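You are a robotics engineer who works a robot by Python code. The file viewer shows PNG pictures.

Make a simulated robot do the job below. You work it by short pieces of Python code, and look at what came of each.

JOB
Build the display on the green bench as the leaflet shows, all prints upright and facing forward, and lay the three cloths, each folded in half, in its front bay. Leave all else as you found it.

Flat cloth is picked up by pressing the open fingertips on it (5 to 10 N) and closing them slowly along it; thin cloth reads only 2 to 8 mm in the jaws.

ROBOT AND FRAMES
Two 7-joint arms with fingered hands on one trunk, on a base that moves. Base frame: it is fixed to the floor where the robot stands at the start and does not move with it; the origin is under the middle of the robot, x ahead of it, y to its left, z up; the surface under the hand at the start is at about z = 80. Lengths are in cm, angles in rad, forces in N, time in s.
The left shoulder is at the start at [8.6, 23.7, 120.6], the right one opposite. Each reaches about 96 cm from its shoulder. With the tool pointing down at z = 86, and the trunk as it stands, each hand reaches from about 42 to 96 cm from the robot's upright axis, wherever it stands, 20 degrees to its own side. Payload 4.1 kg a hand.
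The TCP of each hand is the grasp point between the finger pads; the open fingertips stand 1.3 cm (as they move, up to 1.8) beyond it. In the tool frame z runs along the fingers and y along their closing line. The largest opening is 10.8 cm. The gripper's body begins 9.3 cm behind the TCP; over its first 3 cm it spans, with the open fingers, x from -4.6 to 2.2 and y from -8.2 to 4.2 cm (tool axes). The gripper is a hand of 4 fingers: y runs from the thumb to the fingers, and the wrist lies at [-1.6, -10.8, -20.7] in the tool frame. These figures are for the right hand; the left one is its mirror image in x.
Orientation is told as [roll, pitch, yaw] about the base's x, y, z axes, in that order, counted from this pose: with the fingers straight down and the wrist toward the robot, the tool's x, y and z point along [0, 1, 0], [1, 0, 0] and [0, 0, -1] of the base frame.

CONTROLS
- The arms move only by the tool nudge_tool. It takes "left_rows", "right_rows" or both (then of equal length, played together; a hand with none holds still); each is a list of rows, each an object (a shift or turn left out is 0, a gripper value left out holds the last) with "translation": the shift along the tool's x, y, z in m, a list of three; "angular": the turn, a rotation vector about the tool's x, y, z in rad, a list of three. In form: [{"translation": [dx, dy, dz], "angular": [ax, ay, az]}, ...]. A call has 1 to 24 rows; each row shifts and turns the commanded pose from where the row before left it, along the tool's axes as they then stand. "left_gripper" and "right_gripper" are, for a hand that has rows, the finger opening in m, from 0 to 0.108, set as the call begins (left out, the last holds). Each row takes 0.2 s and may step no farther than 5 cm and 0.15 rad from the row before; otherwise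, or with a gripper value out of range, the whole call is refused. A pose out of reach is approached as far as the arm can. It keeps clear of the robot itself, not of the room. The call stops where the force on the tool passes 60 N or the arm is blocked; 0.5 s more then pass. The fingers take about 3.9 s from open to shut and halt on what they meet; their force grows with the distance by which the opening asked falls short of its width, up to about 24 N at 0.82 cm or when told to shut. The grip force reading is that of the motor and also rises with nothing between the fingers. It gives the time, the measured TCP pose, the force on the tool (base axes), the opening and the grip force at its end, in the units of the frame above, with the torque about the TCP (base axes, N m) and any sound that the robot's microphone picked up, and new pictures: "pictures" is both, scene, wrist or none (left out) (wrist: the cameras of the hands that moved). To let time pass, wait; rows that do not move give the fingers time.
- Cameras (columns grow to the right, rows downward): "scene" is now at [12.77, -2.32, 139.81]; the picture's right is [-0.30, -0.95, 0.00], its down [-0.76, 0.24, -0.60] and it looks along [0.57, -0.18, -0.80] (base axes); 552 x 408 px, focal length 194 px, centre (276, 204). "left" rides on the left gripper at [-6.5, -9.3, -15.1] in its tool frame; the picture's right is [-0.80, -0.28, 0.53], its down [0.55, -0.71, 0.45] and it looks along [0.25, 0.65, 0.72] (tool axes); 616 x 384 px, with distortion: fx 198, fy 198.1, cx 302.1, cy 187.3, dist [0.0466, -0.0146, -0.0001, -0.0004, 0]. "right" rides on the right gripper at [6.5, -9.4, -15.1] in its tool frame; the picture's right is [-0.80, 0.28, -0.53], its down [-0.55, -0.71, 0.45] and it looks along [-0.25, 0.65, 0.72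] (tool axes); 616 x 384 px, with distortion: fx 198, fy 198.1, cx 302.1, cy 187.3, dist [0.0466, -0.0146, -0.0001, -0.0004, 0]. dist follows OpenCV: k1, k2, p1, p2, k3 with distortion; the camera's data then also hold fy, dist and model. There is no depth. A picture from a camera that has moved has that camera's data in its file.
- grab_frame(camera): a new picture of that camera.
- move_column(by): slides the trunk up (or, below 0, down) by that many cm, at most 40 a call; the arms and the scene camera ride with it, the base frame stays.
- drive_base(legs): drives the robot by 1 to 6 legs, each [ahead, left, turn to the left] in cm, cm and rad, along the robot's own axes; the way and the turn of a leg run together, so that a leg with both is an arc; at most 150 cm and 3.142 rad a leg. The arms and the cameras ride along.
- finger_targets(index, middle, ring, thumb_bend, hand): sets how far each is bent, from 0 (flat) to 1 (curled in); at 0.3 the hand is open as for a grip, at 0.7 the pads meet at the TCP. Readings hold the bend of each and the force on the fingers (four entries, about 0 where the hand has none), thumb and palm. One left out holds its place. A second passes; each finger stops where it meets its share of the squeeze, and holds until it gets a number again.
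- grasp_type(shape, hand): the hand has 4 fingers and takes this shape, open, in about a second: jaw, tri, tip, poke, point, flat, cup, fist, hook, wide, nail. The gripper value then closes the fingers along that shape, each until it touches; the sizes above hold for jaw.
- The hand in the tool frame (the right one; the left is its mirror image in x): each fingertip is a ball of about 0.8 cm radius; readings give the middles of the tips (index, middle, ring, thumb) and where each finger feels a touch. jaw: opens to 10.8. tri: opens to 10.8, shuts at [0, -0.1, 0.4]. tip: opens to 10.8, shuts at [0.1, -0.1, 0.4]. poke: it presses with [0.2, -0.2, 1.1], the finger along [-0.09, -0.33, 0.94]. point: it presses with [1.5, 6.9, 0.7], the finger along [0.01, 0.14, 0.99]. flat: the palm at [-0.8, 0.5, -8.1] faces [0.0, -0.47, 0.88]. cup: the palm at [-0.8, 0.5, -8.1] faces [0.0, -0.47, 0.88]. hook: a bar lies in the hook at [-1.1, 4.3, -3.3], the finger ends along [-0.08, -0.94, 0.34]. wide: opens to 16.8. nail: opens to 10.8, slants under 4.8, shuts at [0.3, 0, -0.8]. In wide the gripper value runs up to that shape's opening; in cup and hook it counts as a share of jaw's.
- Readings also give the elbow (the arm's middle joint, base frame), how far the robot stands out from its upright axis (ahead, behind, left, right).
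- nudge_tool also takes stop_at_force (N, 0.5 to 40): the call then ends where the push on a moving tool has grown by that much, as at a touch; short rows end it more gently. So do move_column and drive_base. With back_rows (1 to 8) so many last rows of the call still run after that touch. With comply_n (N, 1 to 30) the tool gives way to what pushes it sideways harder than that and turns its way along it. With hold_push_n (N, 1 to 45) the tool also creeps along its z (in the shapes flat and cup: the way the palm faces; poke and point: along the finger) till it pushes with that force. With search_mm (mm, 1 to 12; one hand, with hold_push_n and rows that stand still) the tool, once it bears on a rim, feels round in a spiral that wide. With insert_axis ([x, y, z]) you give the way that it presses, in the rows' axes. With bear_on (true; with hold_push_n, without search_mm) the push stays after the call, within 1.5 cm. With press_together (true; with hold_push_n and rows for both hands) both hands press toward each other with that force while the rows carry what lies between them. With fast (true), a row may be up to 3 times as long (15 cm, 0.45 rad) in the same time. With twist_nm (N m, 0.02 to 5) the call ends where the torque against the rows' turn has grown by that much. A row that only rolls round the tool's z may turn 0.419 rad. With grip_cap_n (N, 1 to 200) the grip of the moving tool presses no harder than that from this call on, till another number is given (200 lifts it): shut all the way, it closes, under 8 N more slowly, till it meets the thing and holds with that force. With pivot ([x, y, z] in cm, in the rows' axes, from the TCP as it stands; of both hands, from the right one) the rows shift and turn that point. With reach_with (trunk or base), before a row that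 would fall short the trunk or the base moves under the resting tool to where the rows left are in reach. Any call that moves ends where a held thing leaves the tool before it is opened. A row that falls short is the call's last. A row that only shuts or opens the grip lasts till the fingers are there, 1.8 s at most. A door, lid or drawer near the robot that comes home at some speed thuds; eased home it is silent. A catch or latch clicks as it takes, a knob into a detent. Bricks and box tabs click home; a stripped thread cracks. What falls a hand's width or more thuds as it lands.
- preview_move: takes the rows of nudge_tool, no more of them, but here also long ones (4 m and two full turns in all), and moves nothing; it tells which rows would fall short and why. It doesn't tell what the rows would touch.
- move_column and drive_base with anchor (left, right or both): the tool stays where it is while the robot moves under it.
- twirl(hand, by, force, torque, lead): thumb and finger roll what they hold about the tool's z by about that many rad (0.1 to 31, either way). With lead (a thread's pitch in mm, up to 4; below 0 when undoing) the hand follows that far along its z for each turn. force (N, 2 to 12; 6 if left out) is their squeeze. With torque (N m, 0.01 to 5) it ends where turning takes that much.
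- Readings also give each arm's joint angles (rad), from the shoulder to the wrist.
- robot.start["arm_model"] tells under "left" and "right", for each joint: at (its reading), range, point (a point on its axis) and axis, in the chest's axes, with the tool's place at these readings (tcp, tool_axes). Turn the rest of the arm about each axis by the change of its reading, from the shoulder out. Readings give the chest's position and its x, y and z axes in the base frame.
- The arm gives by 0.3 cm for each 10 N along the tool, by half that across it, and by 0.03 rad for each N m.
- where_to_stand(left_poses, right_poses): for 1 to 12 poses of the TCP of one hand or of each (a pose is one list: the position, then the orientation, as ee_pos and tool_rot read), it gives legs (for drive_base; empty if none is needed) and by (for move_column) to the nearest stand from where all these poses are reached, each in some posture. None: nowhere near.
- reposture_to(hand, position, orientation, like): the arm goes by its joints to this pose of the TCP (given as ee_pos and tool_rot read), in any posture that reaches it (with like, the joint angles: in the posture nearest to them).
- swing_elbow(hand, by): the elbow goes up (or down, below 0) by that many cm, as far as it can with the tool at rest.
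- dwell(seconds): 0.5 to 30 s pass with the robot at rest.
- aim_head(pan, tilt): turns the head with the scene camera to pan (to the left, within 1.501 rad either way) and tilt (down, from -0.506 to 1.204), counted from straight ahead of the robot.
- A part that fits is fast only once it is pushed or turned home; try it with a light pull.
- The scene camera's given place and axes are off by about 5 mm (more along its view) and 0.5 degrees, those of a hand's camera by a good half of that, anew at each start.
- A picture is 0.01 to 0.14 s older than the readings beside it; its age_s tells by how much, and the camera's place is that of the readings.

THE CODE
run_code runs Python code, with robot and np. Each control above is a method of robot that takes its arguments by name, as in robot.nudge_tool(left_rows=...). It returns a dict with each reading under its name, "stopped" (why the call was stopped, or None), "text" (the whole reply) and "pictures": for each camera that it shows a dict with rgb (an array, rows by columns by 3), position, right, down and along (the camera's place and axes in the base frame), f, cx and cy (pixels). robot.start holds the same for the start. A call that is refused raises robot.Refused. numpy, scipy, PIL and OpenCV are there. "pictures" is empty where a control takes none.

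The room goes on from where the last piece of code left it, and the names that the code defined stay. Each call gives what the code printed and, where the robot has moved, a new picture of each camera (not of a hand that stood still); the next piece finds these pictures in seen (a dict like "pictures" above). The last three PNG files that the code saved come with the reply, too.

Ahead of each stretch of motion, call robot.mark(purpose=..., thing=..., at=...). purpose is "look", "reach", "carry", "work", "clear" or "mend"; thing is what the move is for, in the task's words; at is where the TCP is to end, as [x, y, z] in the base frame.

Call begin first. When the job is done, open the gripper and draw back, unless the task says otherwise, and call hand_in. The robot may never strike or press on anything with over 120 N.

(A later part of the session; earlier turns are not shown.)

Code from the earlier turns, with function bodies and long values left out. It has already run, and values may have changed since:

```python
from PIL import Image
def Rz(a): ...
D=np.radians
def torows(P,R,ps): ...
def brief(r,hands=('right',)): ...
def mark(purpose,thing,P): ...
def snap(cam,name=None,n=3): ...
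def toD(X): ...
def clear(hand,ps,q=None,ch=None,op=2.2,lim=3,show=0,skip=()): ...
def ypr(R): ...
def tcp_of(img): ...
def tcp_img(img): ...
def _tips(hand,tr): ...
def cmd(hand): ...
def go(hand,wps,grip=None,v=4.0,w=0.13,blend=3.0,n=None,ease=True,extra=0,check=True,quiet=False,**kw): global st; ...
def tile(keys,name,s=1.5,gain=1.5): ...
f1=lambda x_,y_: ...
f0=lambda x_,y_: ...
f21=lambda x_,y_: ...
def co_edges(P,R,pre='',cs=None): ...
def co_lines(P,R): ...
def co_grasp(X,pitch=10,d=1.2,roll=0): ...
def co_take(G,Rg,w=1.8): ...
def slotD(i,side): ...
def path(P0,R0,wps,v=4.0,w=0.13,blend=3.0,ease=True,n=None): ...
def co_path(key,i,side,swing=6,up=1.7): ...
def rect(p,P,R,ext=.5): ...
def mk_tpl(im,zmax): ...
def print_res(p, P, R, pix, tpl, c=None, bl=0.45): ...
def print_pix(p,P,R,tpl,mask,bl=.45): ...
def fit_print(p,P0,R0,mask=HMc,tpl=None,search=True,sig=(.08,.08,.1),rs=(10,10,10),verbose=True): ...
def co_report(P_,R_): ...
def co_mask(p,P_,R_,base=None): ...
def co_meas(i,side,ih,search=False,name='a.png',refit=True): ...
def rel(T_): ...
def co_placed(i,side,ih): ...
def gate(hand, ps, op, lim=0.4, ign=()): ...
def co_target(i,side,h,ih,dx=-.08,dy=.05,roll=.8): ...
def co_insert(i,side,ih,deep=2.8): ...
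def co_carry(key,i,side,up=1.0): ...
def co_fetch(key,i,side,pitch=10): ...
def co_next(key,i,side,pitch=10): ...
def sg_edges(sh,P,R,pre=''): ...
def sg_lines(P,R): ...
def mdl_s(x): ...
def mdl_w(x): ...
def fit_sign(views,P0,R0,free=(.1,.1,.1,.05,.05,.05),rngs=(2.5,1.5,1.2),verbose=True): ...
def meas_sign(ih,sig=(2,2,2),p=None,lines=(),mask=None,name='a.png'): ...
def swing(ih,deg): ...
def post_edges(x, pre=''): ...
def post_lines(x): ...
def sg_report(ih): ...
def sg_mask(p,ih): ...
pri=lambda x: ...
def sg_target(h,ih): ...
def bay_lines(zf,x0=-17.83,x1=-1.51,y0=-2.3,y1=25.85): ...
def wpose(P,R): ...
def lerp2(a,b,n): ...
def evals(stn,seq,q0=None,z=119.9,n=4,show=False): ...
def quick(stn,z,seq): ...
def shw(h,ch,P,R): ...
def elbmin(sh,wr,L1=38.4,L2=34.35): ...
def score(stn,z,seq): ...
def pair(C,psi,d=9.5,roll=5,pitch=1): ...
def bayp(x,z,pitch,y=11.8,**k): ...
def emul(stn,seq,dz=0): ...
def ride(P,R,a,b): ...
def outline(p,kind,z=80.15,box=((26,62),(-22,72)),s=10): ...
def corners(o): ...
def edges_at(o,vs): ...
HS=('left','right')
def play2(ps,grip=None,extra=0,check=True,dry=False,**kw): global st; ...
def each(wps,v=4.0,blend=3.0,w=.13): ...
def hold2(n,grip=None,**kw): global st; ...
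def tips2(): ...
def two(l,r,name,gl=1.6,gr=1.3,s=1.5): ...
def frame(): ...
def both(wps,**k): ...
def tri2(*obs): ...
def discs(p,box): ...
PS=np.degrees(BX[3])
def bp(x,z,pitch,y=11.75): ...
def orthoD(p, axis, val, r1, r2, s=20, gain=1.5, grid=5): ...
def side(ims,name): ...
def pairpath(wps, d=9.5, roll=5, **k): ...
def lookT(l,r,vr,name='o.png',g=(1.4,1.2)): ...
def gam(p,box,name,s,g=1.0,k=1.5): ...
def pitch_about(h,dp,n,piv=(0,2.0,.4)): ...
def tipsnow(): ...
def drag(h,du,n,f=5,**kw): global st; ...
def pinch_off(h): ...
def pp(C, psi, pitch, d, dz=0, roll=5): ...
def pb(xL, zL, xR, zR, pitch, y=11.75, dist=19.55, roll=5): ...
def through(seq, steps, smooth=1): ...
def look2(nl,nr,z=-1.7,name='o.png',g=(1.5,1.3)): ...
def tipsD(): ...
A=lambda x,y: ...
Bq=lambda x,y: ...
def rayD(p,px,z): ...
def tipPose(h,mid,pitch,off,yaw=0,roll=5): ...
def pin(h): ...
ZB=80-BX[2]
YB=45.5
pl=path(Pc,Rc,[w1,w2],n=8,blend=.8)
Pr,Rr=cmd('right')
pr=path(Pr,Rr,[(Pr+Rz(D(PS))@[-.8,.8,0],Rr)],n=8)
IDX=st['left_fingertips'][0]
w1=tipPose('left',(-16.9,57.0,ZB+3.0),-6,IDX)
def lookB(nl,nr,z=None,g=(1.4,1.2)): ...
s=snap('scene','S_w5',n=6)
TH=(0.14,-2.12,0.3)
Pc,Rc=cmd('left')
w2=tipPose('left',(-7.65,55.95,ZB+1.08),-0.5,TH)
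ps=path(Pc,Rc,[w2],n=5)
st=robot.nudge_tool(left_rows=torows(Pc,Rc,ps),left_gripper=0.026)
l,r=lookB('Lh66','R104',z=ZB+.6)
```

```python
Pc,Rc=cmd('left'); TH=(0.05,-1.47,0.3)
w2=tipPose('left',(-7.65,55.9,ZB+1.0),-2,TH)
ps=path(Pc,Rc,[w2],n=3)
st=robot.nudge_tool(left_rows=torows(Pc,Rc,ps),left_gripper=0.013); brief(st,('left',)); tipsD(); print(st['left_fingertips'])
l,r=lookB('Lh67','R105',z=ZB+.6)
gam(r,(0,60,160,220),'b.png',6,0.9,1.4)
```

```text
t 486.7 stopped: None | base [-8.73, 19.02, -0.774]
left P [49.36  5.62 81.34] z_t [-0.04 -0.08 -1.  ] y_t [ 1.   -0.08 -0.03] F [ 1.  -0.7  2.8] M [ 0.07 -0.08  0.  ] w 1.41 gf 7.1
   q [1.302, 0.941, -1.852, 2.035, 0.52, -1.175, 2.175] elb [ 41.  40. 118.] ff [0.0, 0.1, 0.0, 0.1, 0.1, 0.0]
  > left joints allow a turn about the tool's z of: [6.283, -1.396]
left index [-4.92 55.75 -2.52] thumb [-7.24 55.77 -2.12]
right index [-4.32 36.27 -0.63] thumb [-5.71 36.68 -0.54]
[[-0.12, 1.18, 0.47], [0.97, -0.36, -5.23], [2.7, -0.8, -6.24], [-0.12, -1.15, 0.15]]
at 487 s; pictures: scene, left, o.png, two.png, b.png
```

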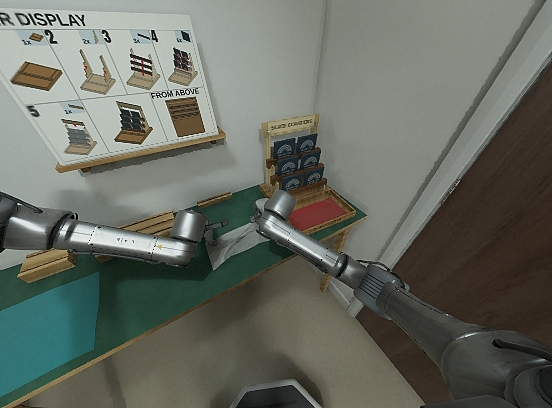

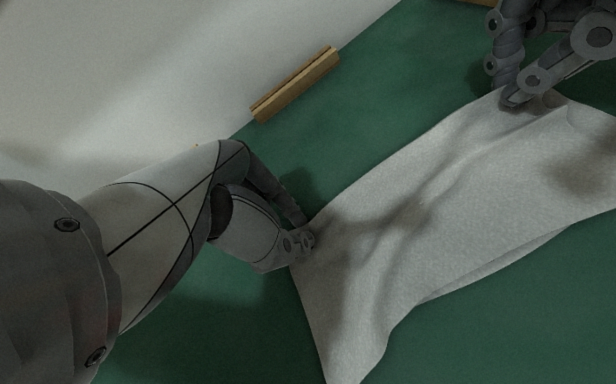

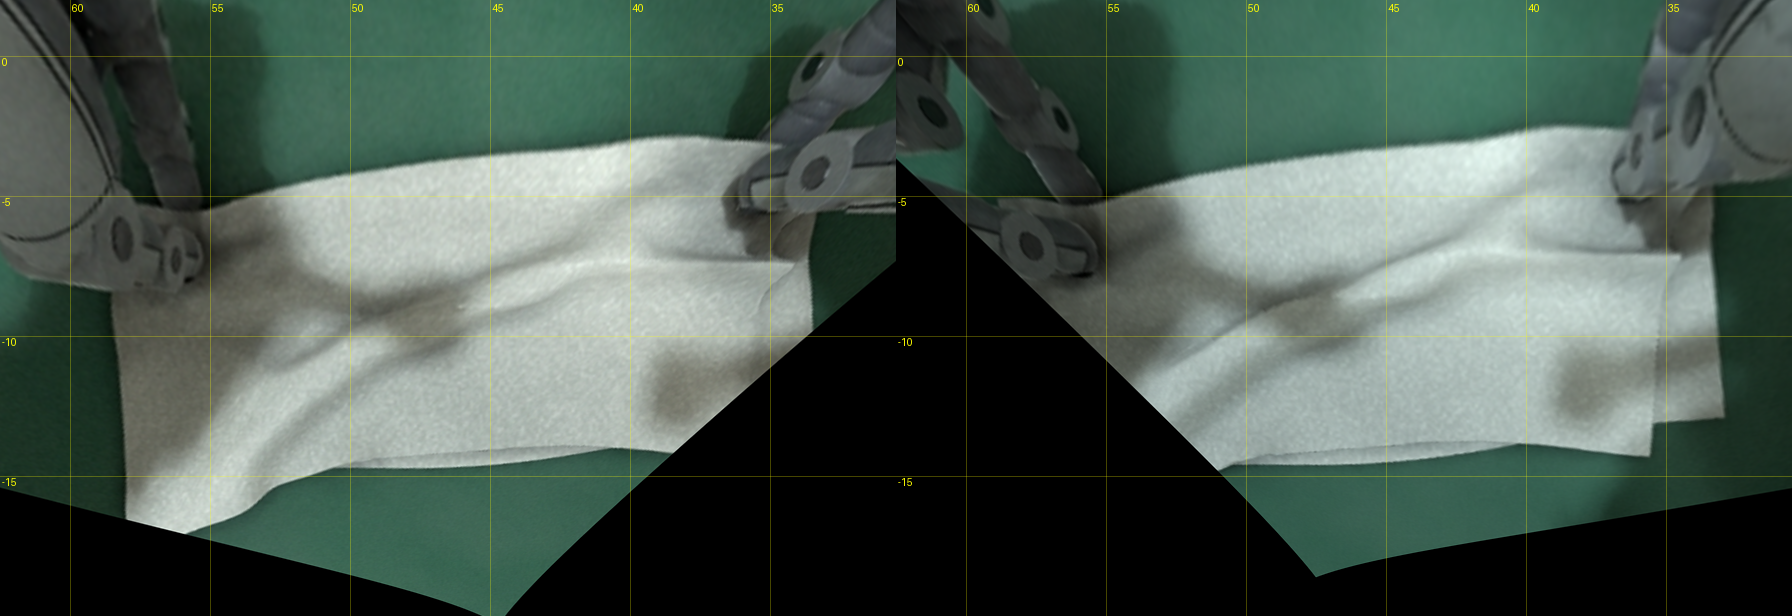

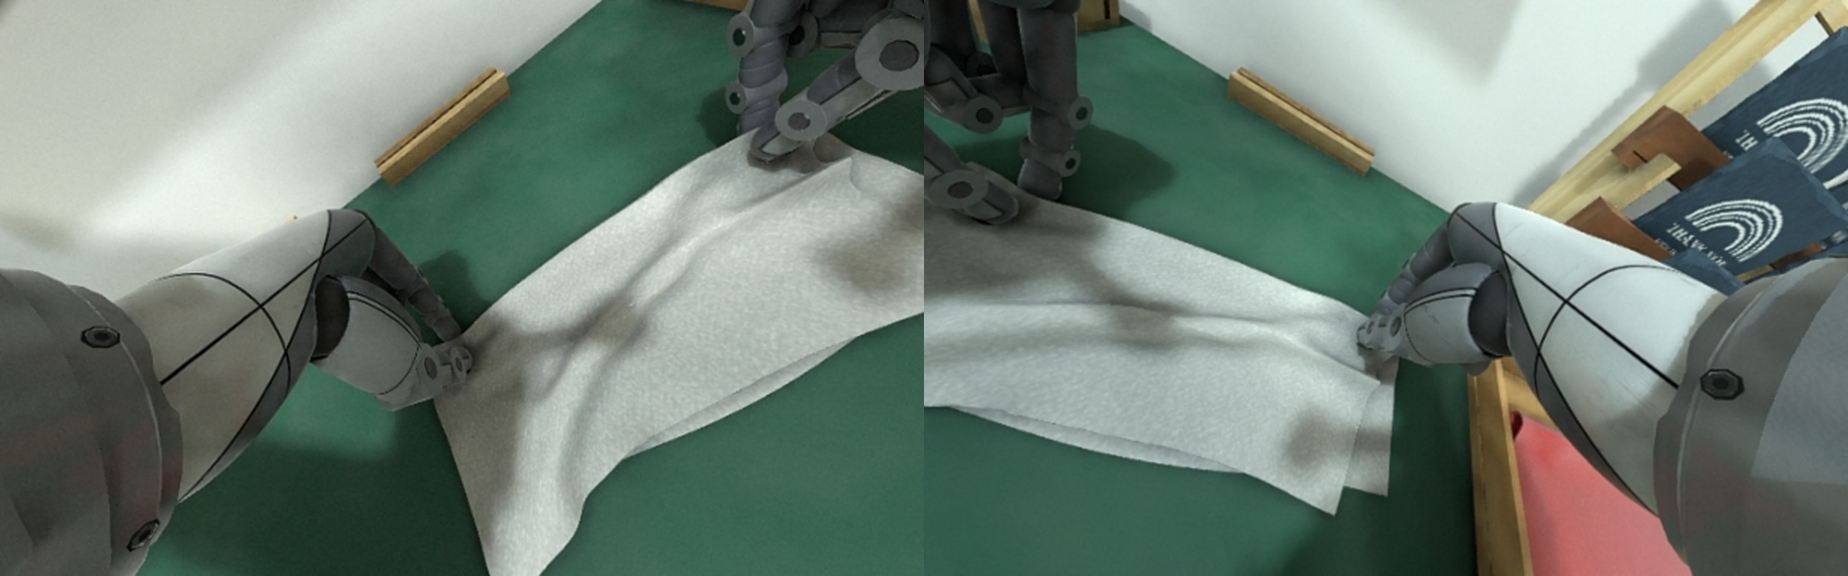

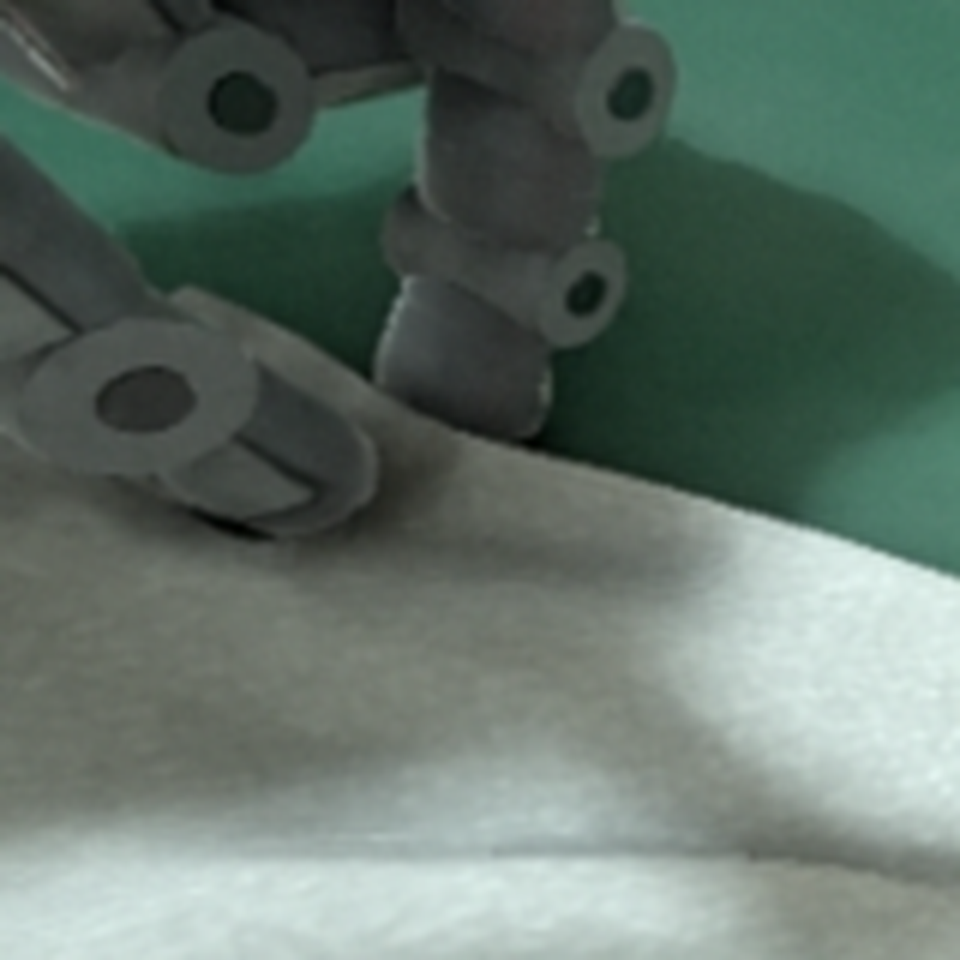

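```python
Pc,Rc=cmd('left'); TH=(-0.1,-0.85,0.2)
w2=tipPose('left',(-7.2,55.8,ZB+1.08),13,TH)
ps=path(Pc,Rc,[w2],n=3,ease=False)
st=robot.nudge_tool(left_rows=torows(Pc,Rc,ps)+[{'translation':[0,0,0]}]*3,left_gripper=0.0); brief(st,('left',)); tipsD(); print(st['left_fingertips'])
T_=np.array(st['left_fingertips']); print(np.linalg.norm(T_[0]-T_[3]))
l,r=lookB('Lh68','R106',z=ZB+.6)
gam(r,(0,60,160,220),'b.png',6,0.9,1.4)
```

```text
t 488.5 stopped: None | base [-8.73, 19.02, -0.774]
left P [48.96  5.63 81.77] z_t [ 0.22 -0.11 -0.97] y_t [ 0.97 -0.08  0.23] F [0.1 2.1 5.8] M [ 0.15 -0.16 -0.01] w 0.0 gf 15.4
   q [1.239, 0.897, -1.911, 2.075, 0.19, -1.393, 2.323] elb [ 40.  40. 115.] ff [0.1, 0.0, 0.1, 0.0, 0.1, 0.1]
  > left_mean force: [0.38, 1.9, 6.05]
  > right_mean force: [-1.78, 0.01, 1.07]
  > left joints allow a turn about the tool's z of: [6.283, -1.222]
left index [-5.76 55.71 -1.91] thumb [-7.17 55.76 -2.07]
right index [-4.34 36.27 -0.61] thumb [-5.73 36.68 -0.52]
[[-0.13, 0.63, 0.49], [1.03, -0.36, -5.81], [2.68, -0.72, -6.59], [-0.1, -0.78, 0.32]]
1.420528070824368
at 491 s; pictures: scene, left, o.png, two.png, b.png
```

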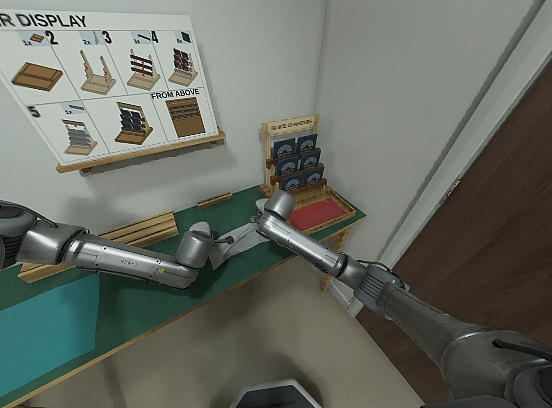

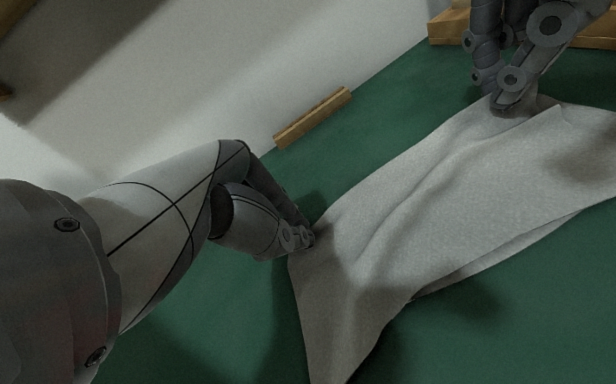

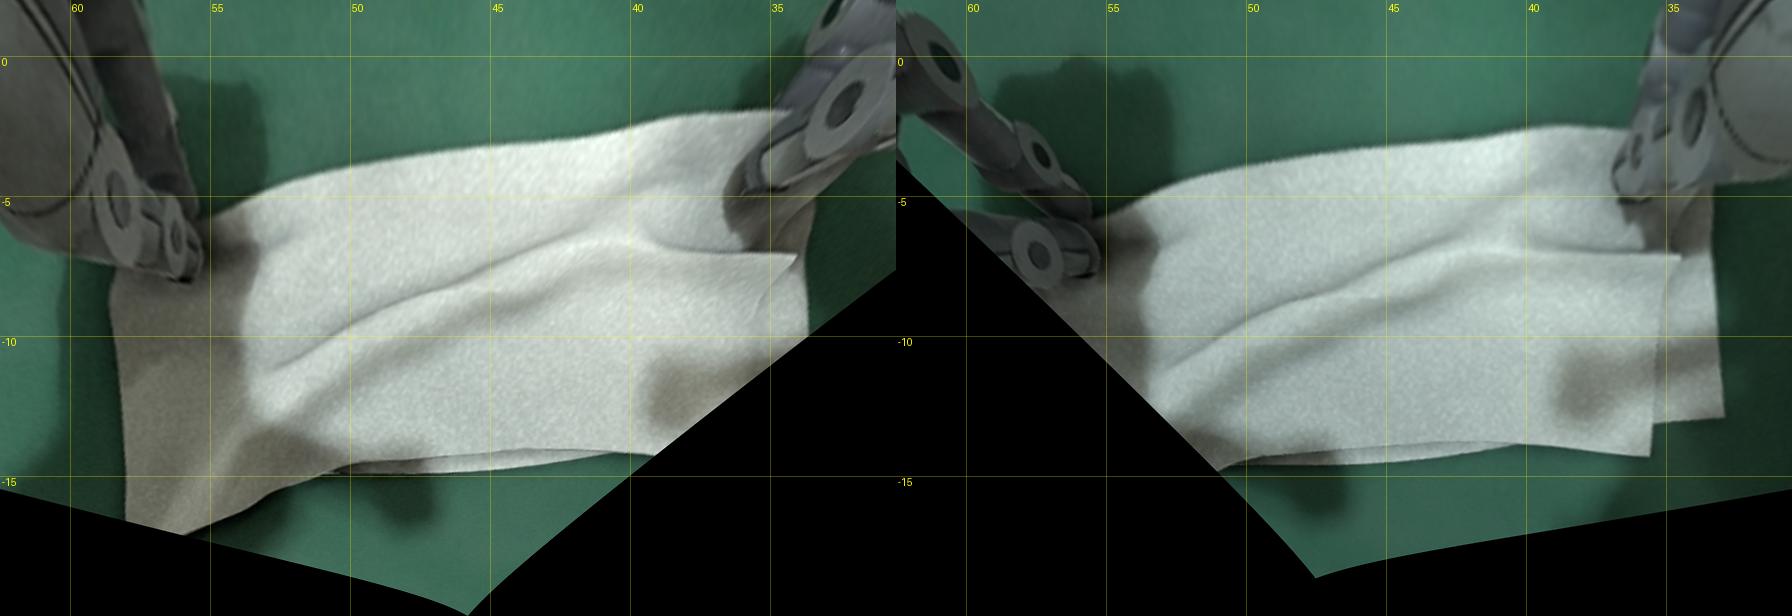

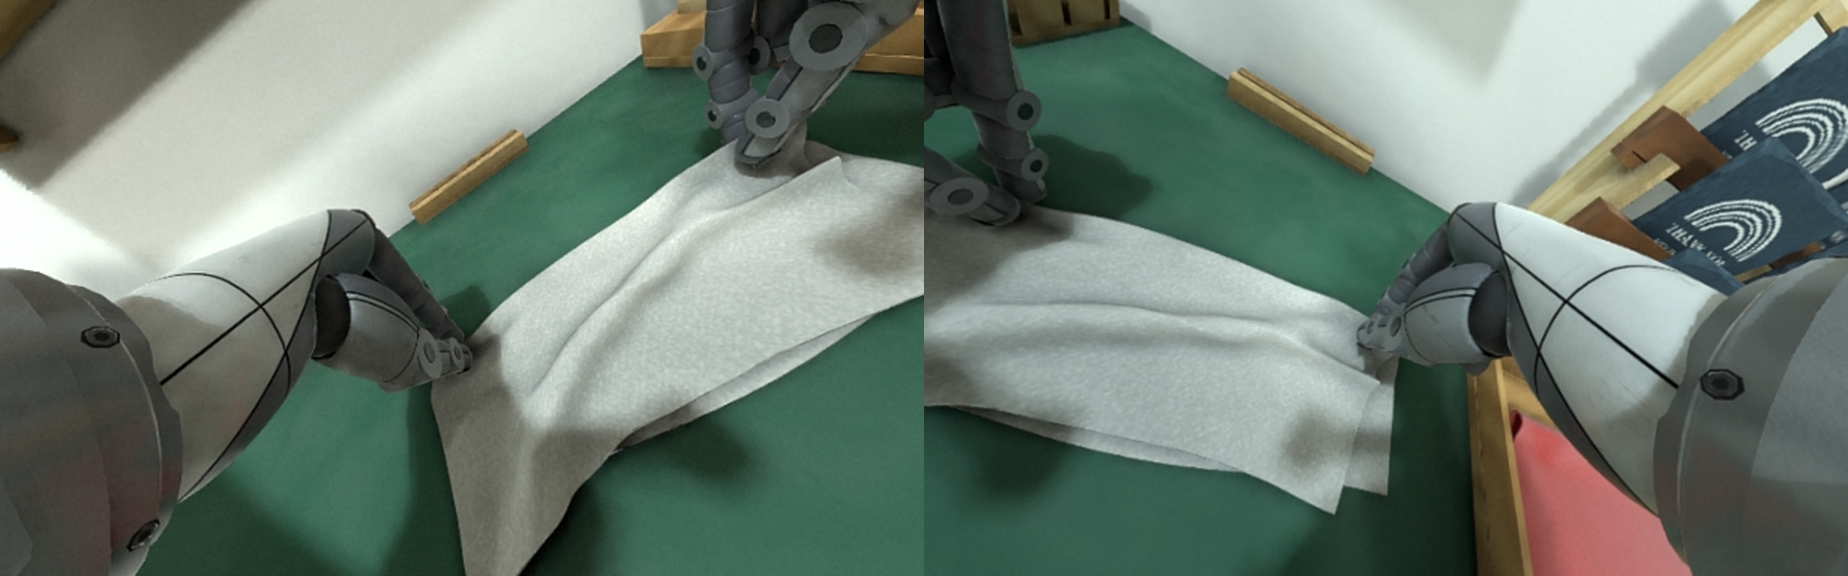

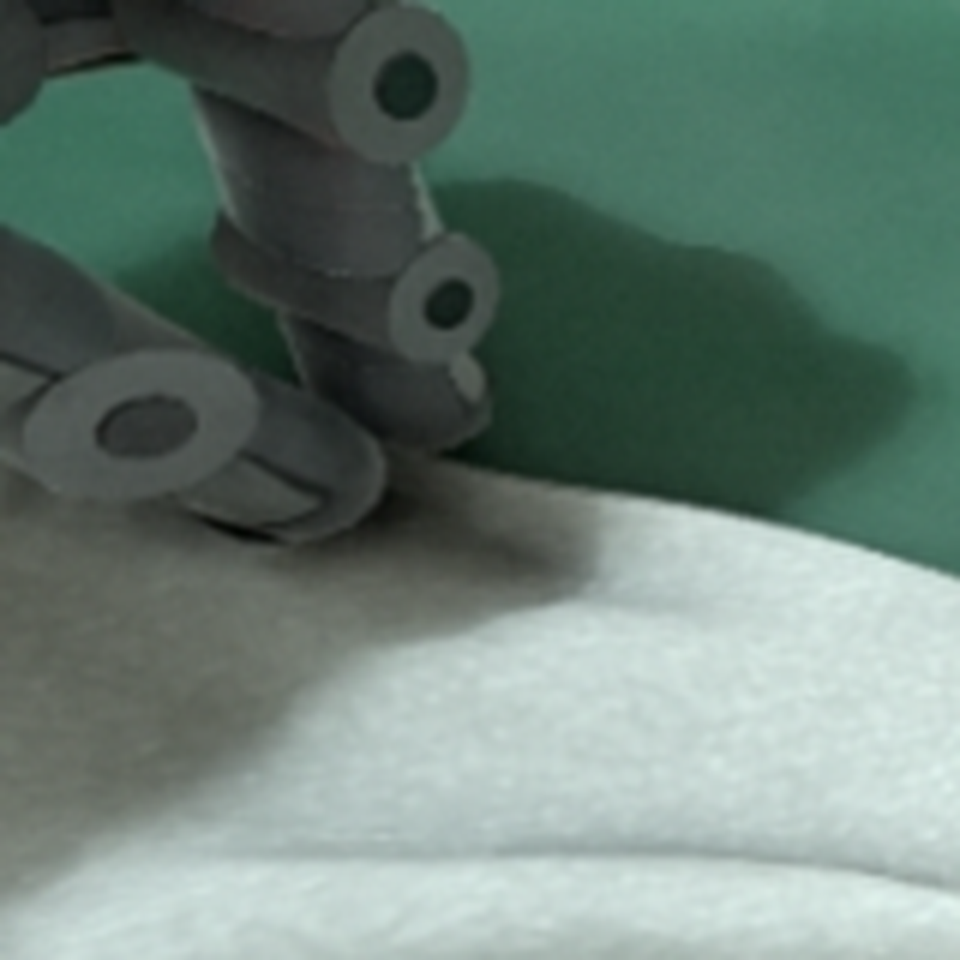

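```python
PO={h:pinch_off(h) for h in HS}; print({h:pin(h).round(2) for h in HS})
seq=[pb(-6.6,ZB+4.6,-6.0,ZB+4.6,8,y=46.05,dist=19.3)]
ps=through(seq,[4]); mark('carry','white cloth',seq[-1]['left'][0]); play2(ps); tipsD()
T_=np.array(st['left_fingertips']); print(np.linalg.norm(T_[0]-T_[3]))
l,r=lookB('Lh69','R107',z=ZB+.3)
```

```text
{'left': array([-6.47, 55.74, -1.99]), 'right': array([-5.04, 36.47, -0.56])}
rows 6 max step 0.8 cm 0.02 rad every row is in reach
t 500.7 stopped: None | base [-8.73, 19.02, -0.774]
left P [48.82  5.5  84.82] z_t [ 0.13 -0.09 -0.99] y_t [ 0.99 -0.06  0.14] F [-0.   1.5 -1.4] M [-0.3  -0.11 -0.21] w 0.0 gf 14.7
   q [1.312, 0.941, -1.869, 2.135, 0.361, -1.361, 2.271] elb [ 41.  40. 118.] ff [0.0, 0.1, 0.0, 0.0, 0.0, 0.1]
right P [ 46.62 -14.    84.57] z_t [ 0.14  0.08 -0.99] y_t [ 0.99 -0.06  0.14] F [-0.2  1.7  1.2] M [-0.13 -0.06 -0.13] w 0.59 gf 15.4
   q [0.649, 0.342, -0.75, 1.765, 0.309, -1.244, 0.705] elb [  3. -28.  92.] ff [0.0, 0.1, 0.1, 0.0, 0.0, 0.0]
  > left joints allow a turn about the tool's z of: [6.283, -1.222]
  > right joints allow a turn about the tool's z of: [0.698, -3.665]
left index [-5.77 55.62  1.12] thumb [-7.26 55.57  0.97]
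right index [-5.27 36.24  1.15] thumb [-6.68 36.54  1.2 ]
1.5013660446406798
at 504 s; pictures: scene, right, left, o.png, two.png
```

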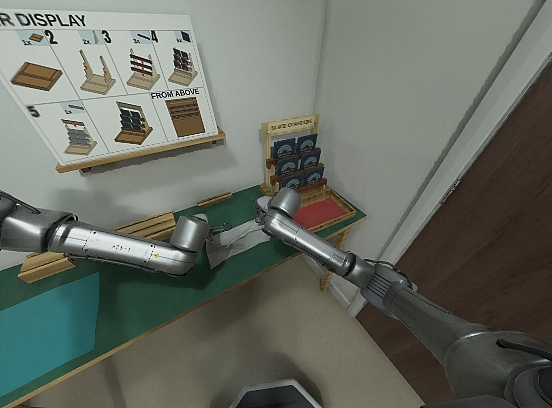

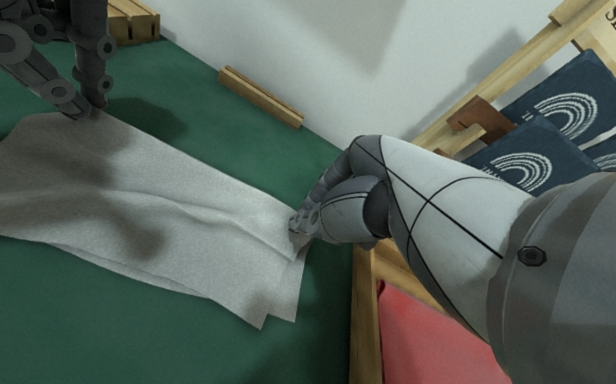

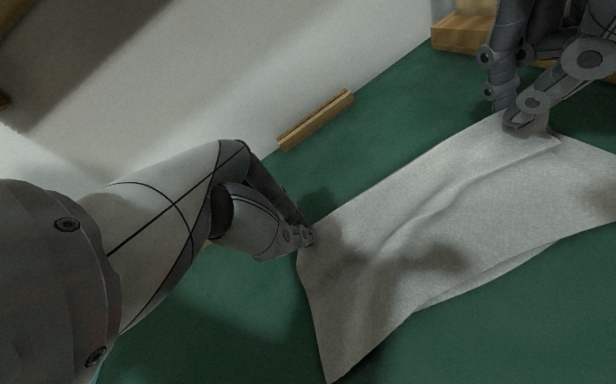

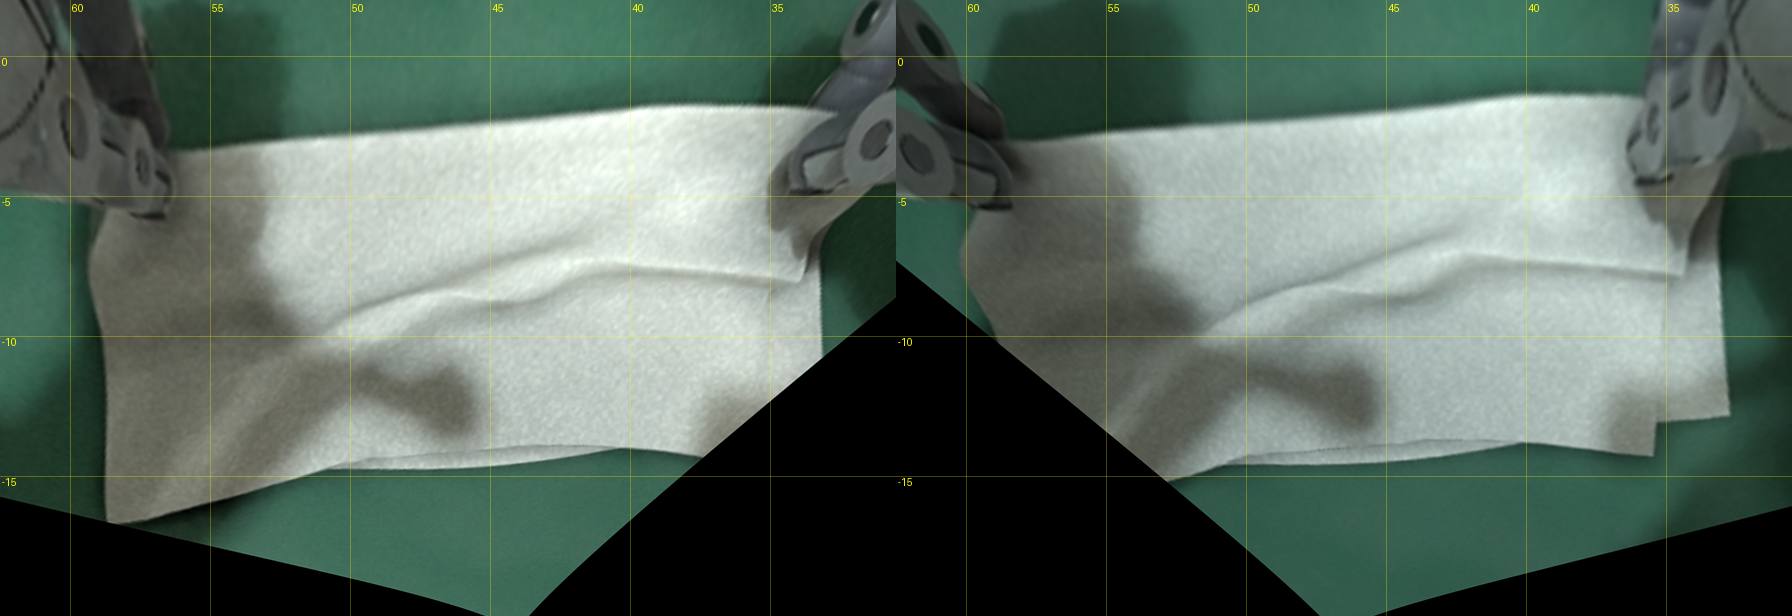

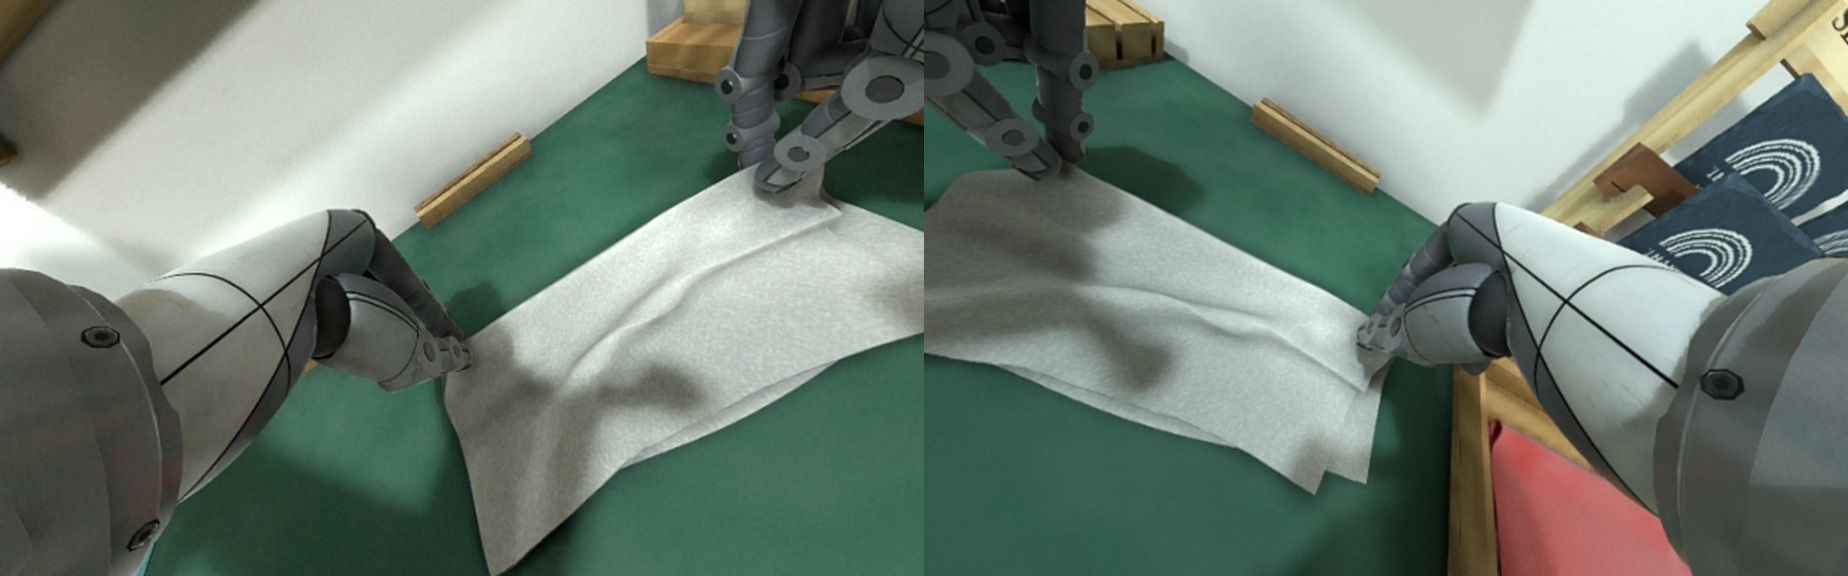

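```python
PO={h:pinch_off(h) for h in HS}
seq=[pb(-9.5,ZB+11.0,-9.5,ZB+11.0,5,y=46.0,dist=19.45),pb(-12.0,13.8,-12.0,13.8,3,y=44.5,dist=19.55)]
ps=through(seq,[5,4]); mark('carry','white cloth',seq[-1]['left'][0]); play2(ps,extra=1); tipsD()
l=snap('left','Lh70'); r=snap('right','R108'); two(l,r,'two.png',gl=1.4,gr=1.2)
s=snap('scene','S_w6',n=6); gam(s,(170,185,310,285),'b.png',8,1.0,1.5)
```

```text
rows 12 max step 1.7 cm 0.01 rad every row is in reach
t 508.2 stopped: None | base [-8.73, 19.02, -0.774]
left P [43.25  4.59 97.64] z_t [ 0.04 -0.09 -0.99] y_t [ 1.   -0.08  0.05] F [ 0.1  0.5 -0.9] M [-0.01 -0.17 -0.08] w 0.0 gf 14.9
   q [1.552, 1.038, -1.735, 2.403, 0.737, -1.471, 2.224] elb [ 40.  41. 128.] ff [0.1, 0.1, 0.1, 0.1, 0.0, 0.0]
right P [ 40.52 -15.22  97.37] z_t [ 0.06  0.08 -0.99] y_t [ 0.99 -0.08  0.05] F [-0.8  1.2  0.6] M [ 0.09 -0.15  0.02] w 0.59 gf 14.9
   q [0.763, 0.415, -0.607, 2.077, 0.52, -1.684, 0.768] elb [  5. -31.  96.] ff [0.0, 0.1, 0.0, 0.0, 0.0, 0.0]
  > left joints allow a turn about the tool's z of: [1.571, -0.873]
  > right joints allow a turn about the tool's z of: [0.698, -4.014]
left index [-11.28  54.28  13.87] thumb [-12.78  54.25  13.85]
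right index [-11.27  34.52  13.78] thumb [-12.67  34.85  13.95]
at 511 s; pictures: scene, right, left, two.png, b.png
```

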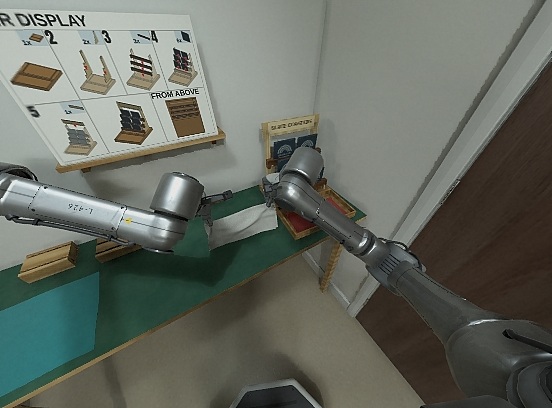

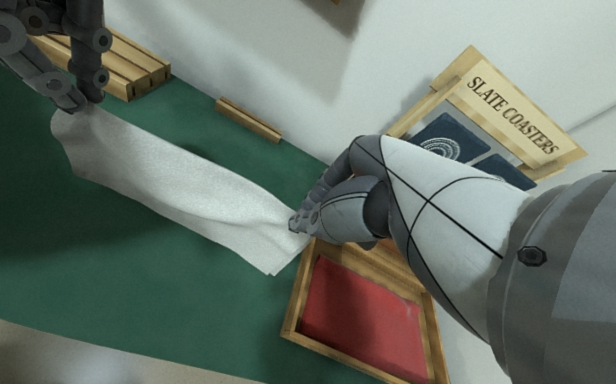

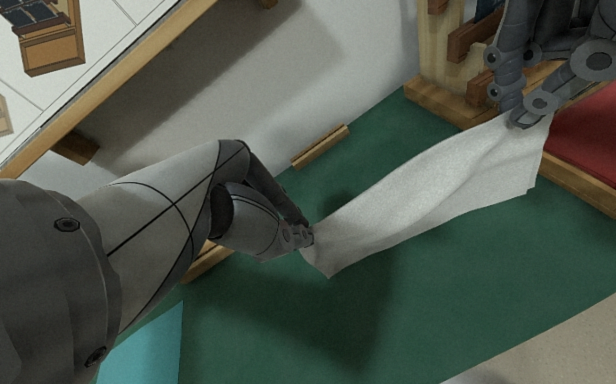

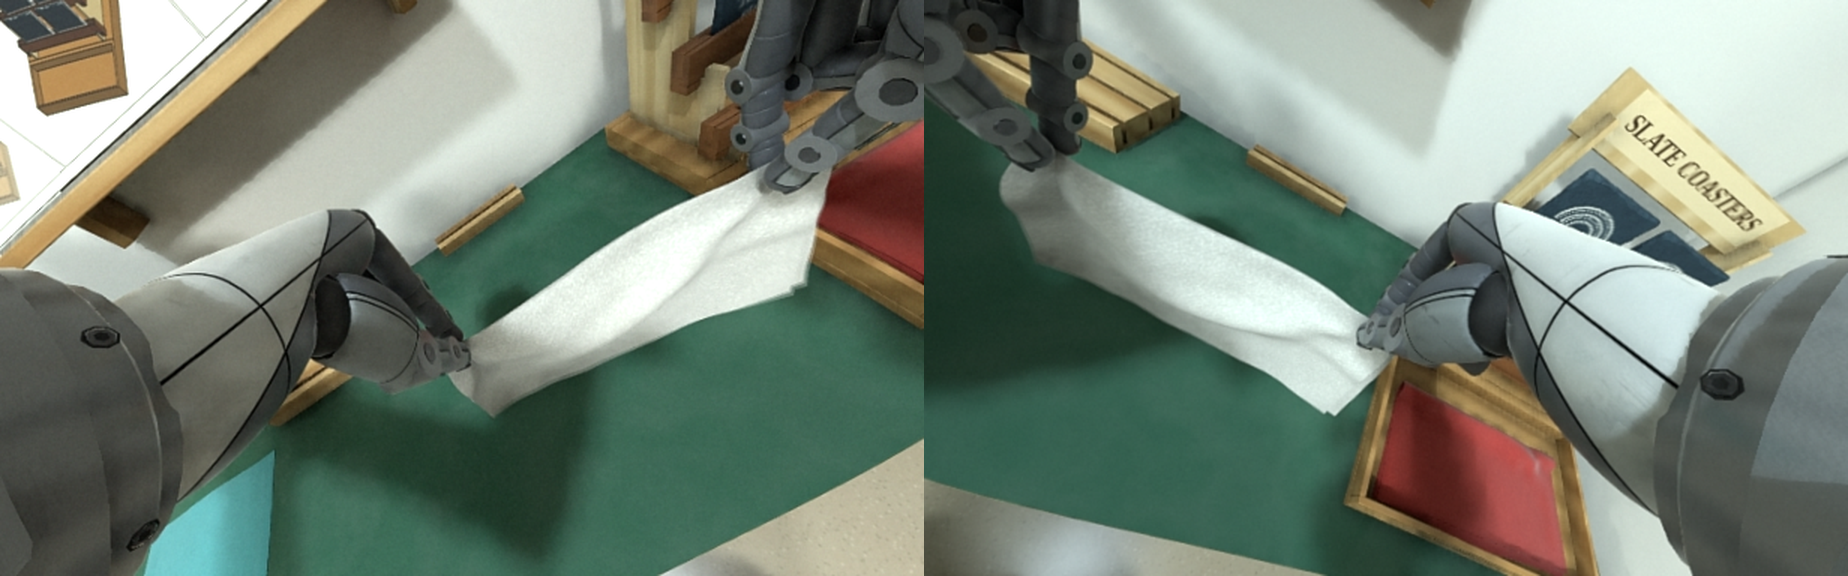

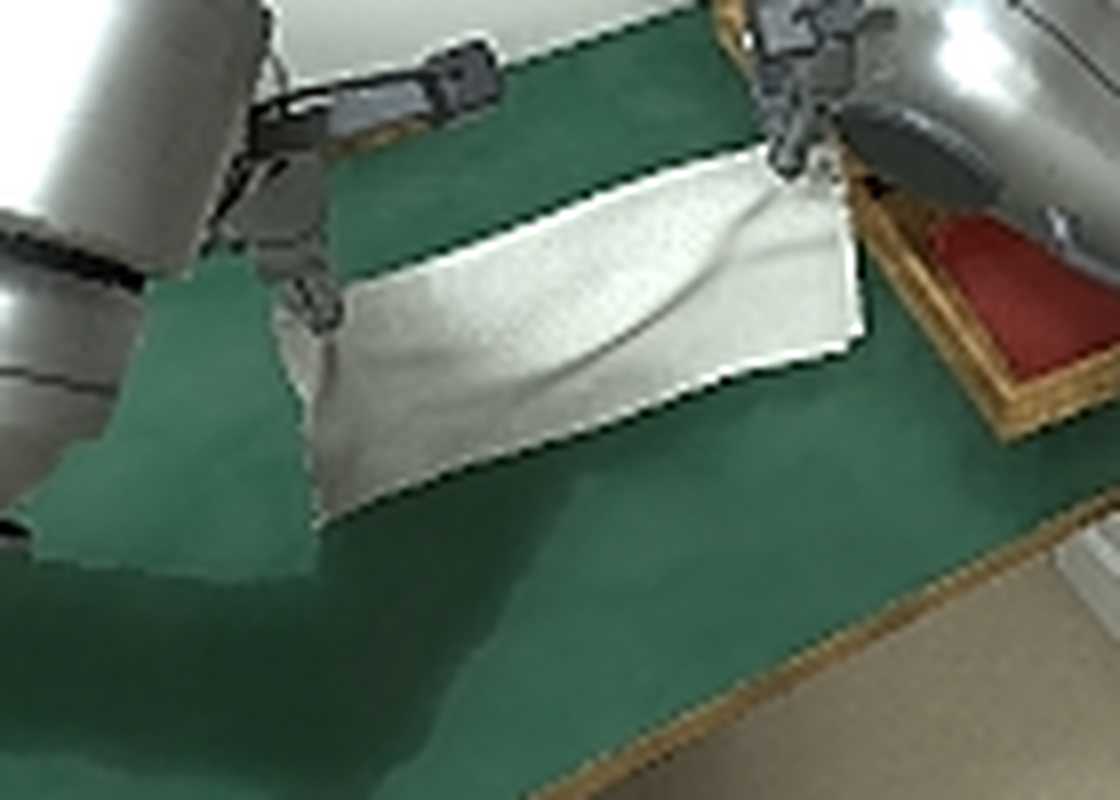

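```python
l=snap('left','Lh71'); r=snap('right','R109')
gam(l,(280,210,400,300),'a.png',8,0.9,1.7); gam(r,(30,90,170,220),'b.png',7,0.9,1.5)
im1=Image.fromarray(np.clip(l['rgb'][160:220,490:560]*1.5,0,255).astype(np.uint8)).resize((700,600),Image.BICUBIC); im2=Image.fromarray(np.clip(r['rgb'][230:290,240:310]*1.3,0,255).astype(np.uint8)).resize((700,600),Image.BICUBIC); side([im1,im2],'o.png')
```

```text
at 511 s; pictures: a.png, b.png, o.png
```

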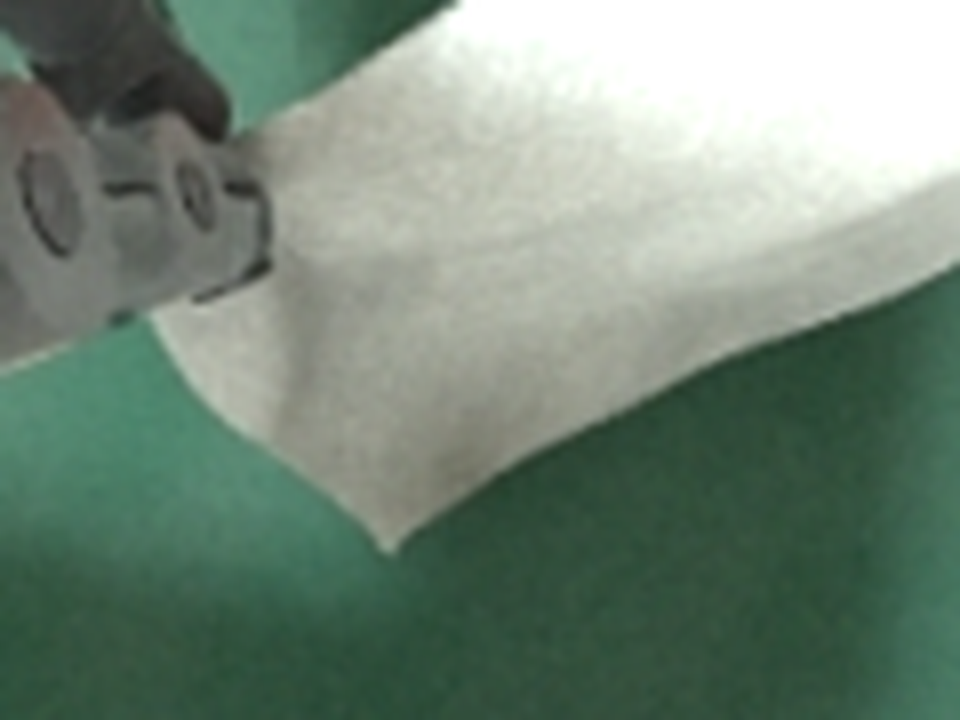

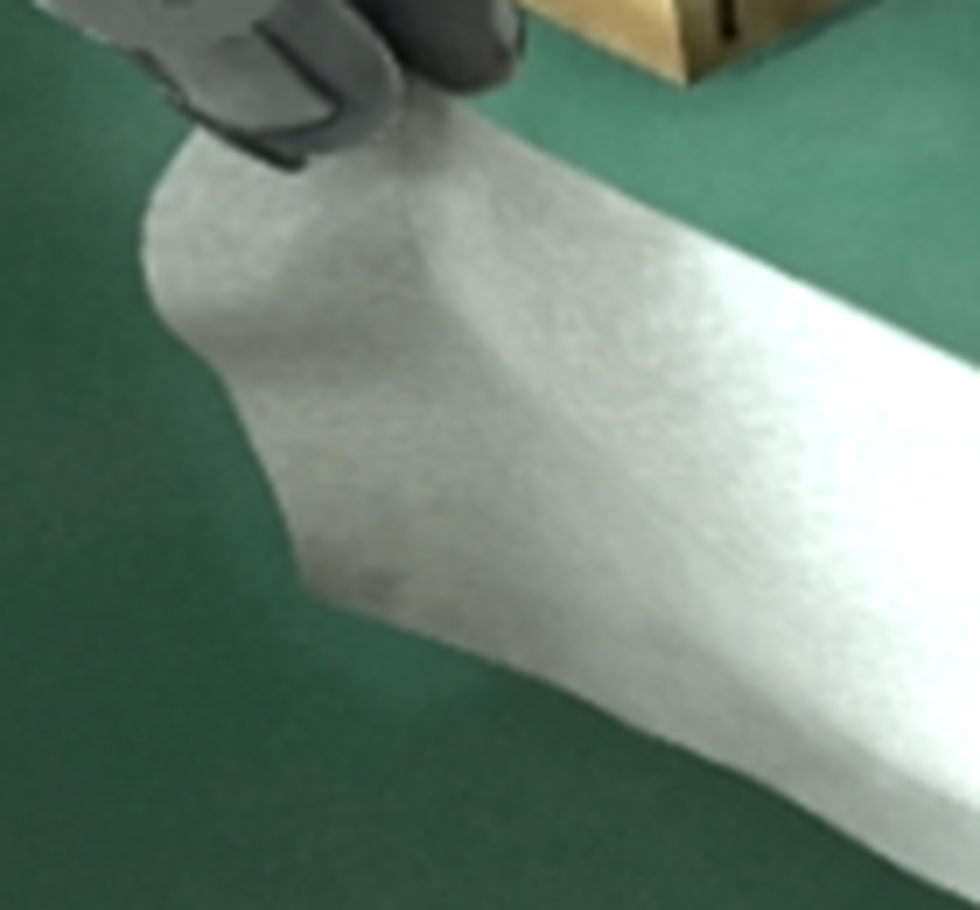

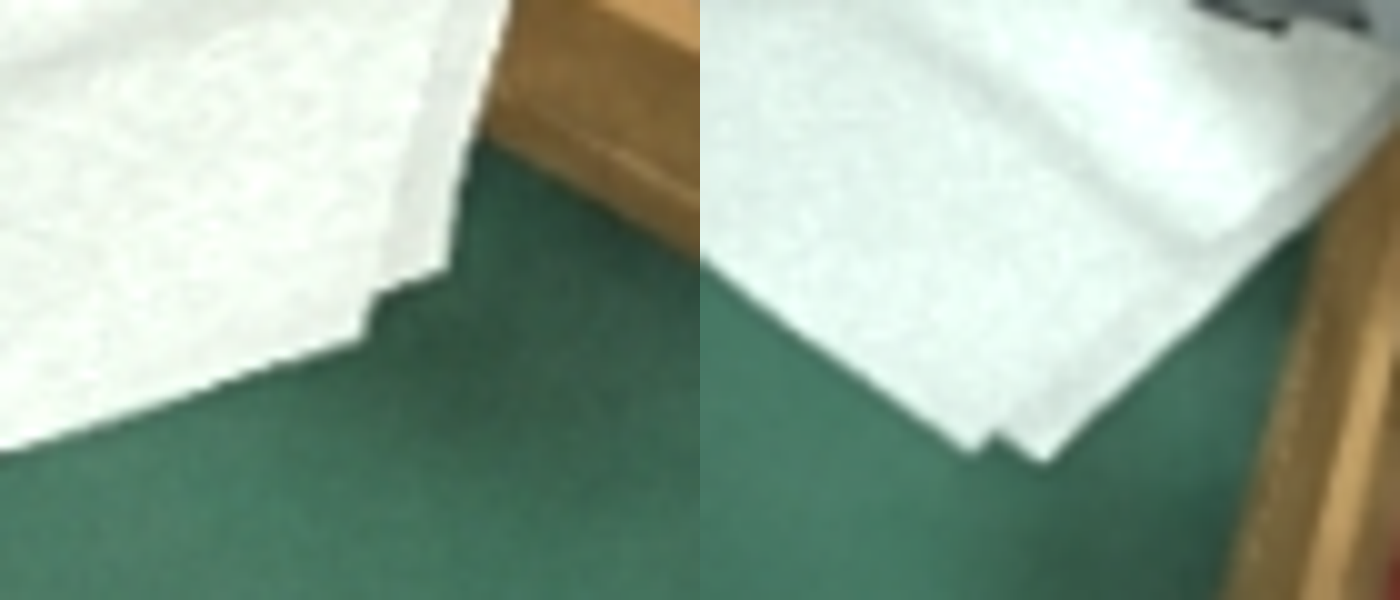

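```python
for nm,a,b in [('nearL',(280+390/8-.5,210+555/8-.5),(30+305/7-.5,90+590/7-.5)),('nearR',(490+36.2-.5,160+34.2-.5),(240+27.3-.5,230+46-.5)),('farR',(490+45-.5,160+26.8-.5),(240+34.5-.5,230+46.5-.5))]:
    X,e=tri2((l,a),(r,b)); print(nm,toD(X).round(2),e)
PO={h:pinch_off(h) for h in HS}; print({h:pin(h).round(2) for h in HS})
YC=11.65
seq=[pb(-17.5,14.0,-17.5,14.0,3,y=28,dist=19.55),pb(-22.8,13.8,-22.8,13.8,3,y=YC+1.5,dist=19.55),pb(-22.8,10.2,-22.8,10.2,3,y=YC,dist=19.55)]
ps=through(seq,[7,7,3])
for h in HS: clear(h,ps[h],op=.5,lim=4,show=5)
play2(ps,dry=True)
```

```text
nearL [-13.14  57.16   2.27] [0.09, 0.09]
nearR [-13.96  32.64   1.71] [0.07, 0.07]
farR [-13.88  31.88   2.43] [0.08, 0.08]
{'left': array([-12.03,  54.27,  13.86]), 'right': array([-11.97,  34.68,  13.86])}
4 [39.4 -4.6 97.7] [ 1.61  0.76 -1.69  2.27  0.85 -1.57  2.32] elb [ 41.  30. 127.] err 0.0
9 [ 34.7 -15.5  97.7] [ 1.67  0.46 -1.63  2.04  0.96 -1.62  2.37] elb [ 39.  18. 126.] err 0.0
14 [ 30.3 -25.4  97.3] [ 1.72  0.18 -1.59  1.74  1.03 -1.62  2.33] elb [ 34.   9. 125.] err 0.0
18 [ 30.  -27.3  94. ] [ 1.68  0.11 -1.63  1.64  0.99 -1.58  2.33] elb [ 32.   7. 123.] err 0.0
rows 19 ikerr 0.0 []
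4 [ 36.6 -24.4  97.4] [ 0.66  0.58 -0.45  2.12  0.67 -1.62  0.64] elb [ -1. -36.  96.] err 0.0
9 [ 31.9 -35.3  97.4] [ 0.53  0.76 -0.24  2.1   0.86 -1.53  0.45] elb [ -8. -40.  98.] err 0.0
14 [ 27.6 -45.2  97. ] [ 0.43  0.88 -0.06  1.98  1.03 -1.45  0.24] elb [-14. -43. 100.] err 0.0
18 [ 27.2 -47.1  93.7] [ 0.39  0.87 -0.06  1.92  1.02 -1.39  0.16] elb [-15. -42.  98.] err 0.0
rows 19 ikerr 0.0 []
rows 19 max step 2.5 cm 0.00 rad every row is in reach
at 511 s; pictures: scene
```

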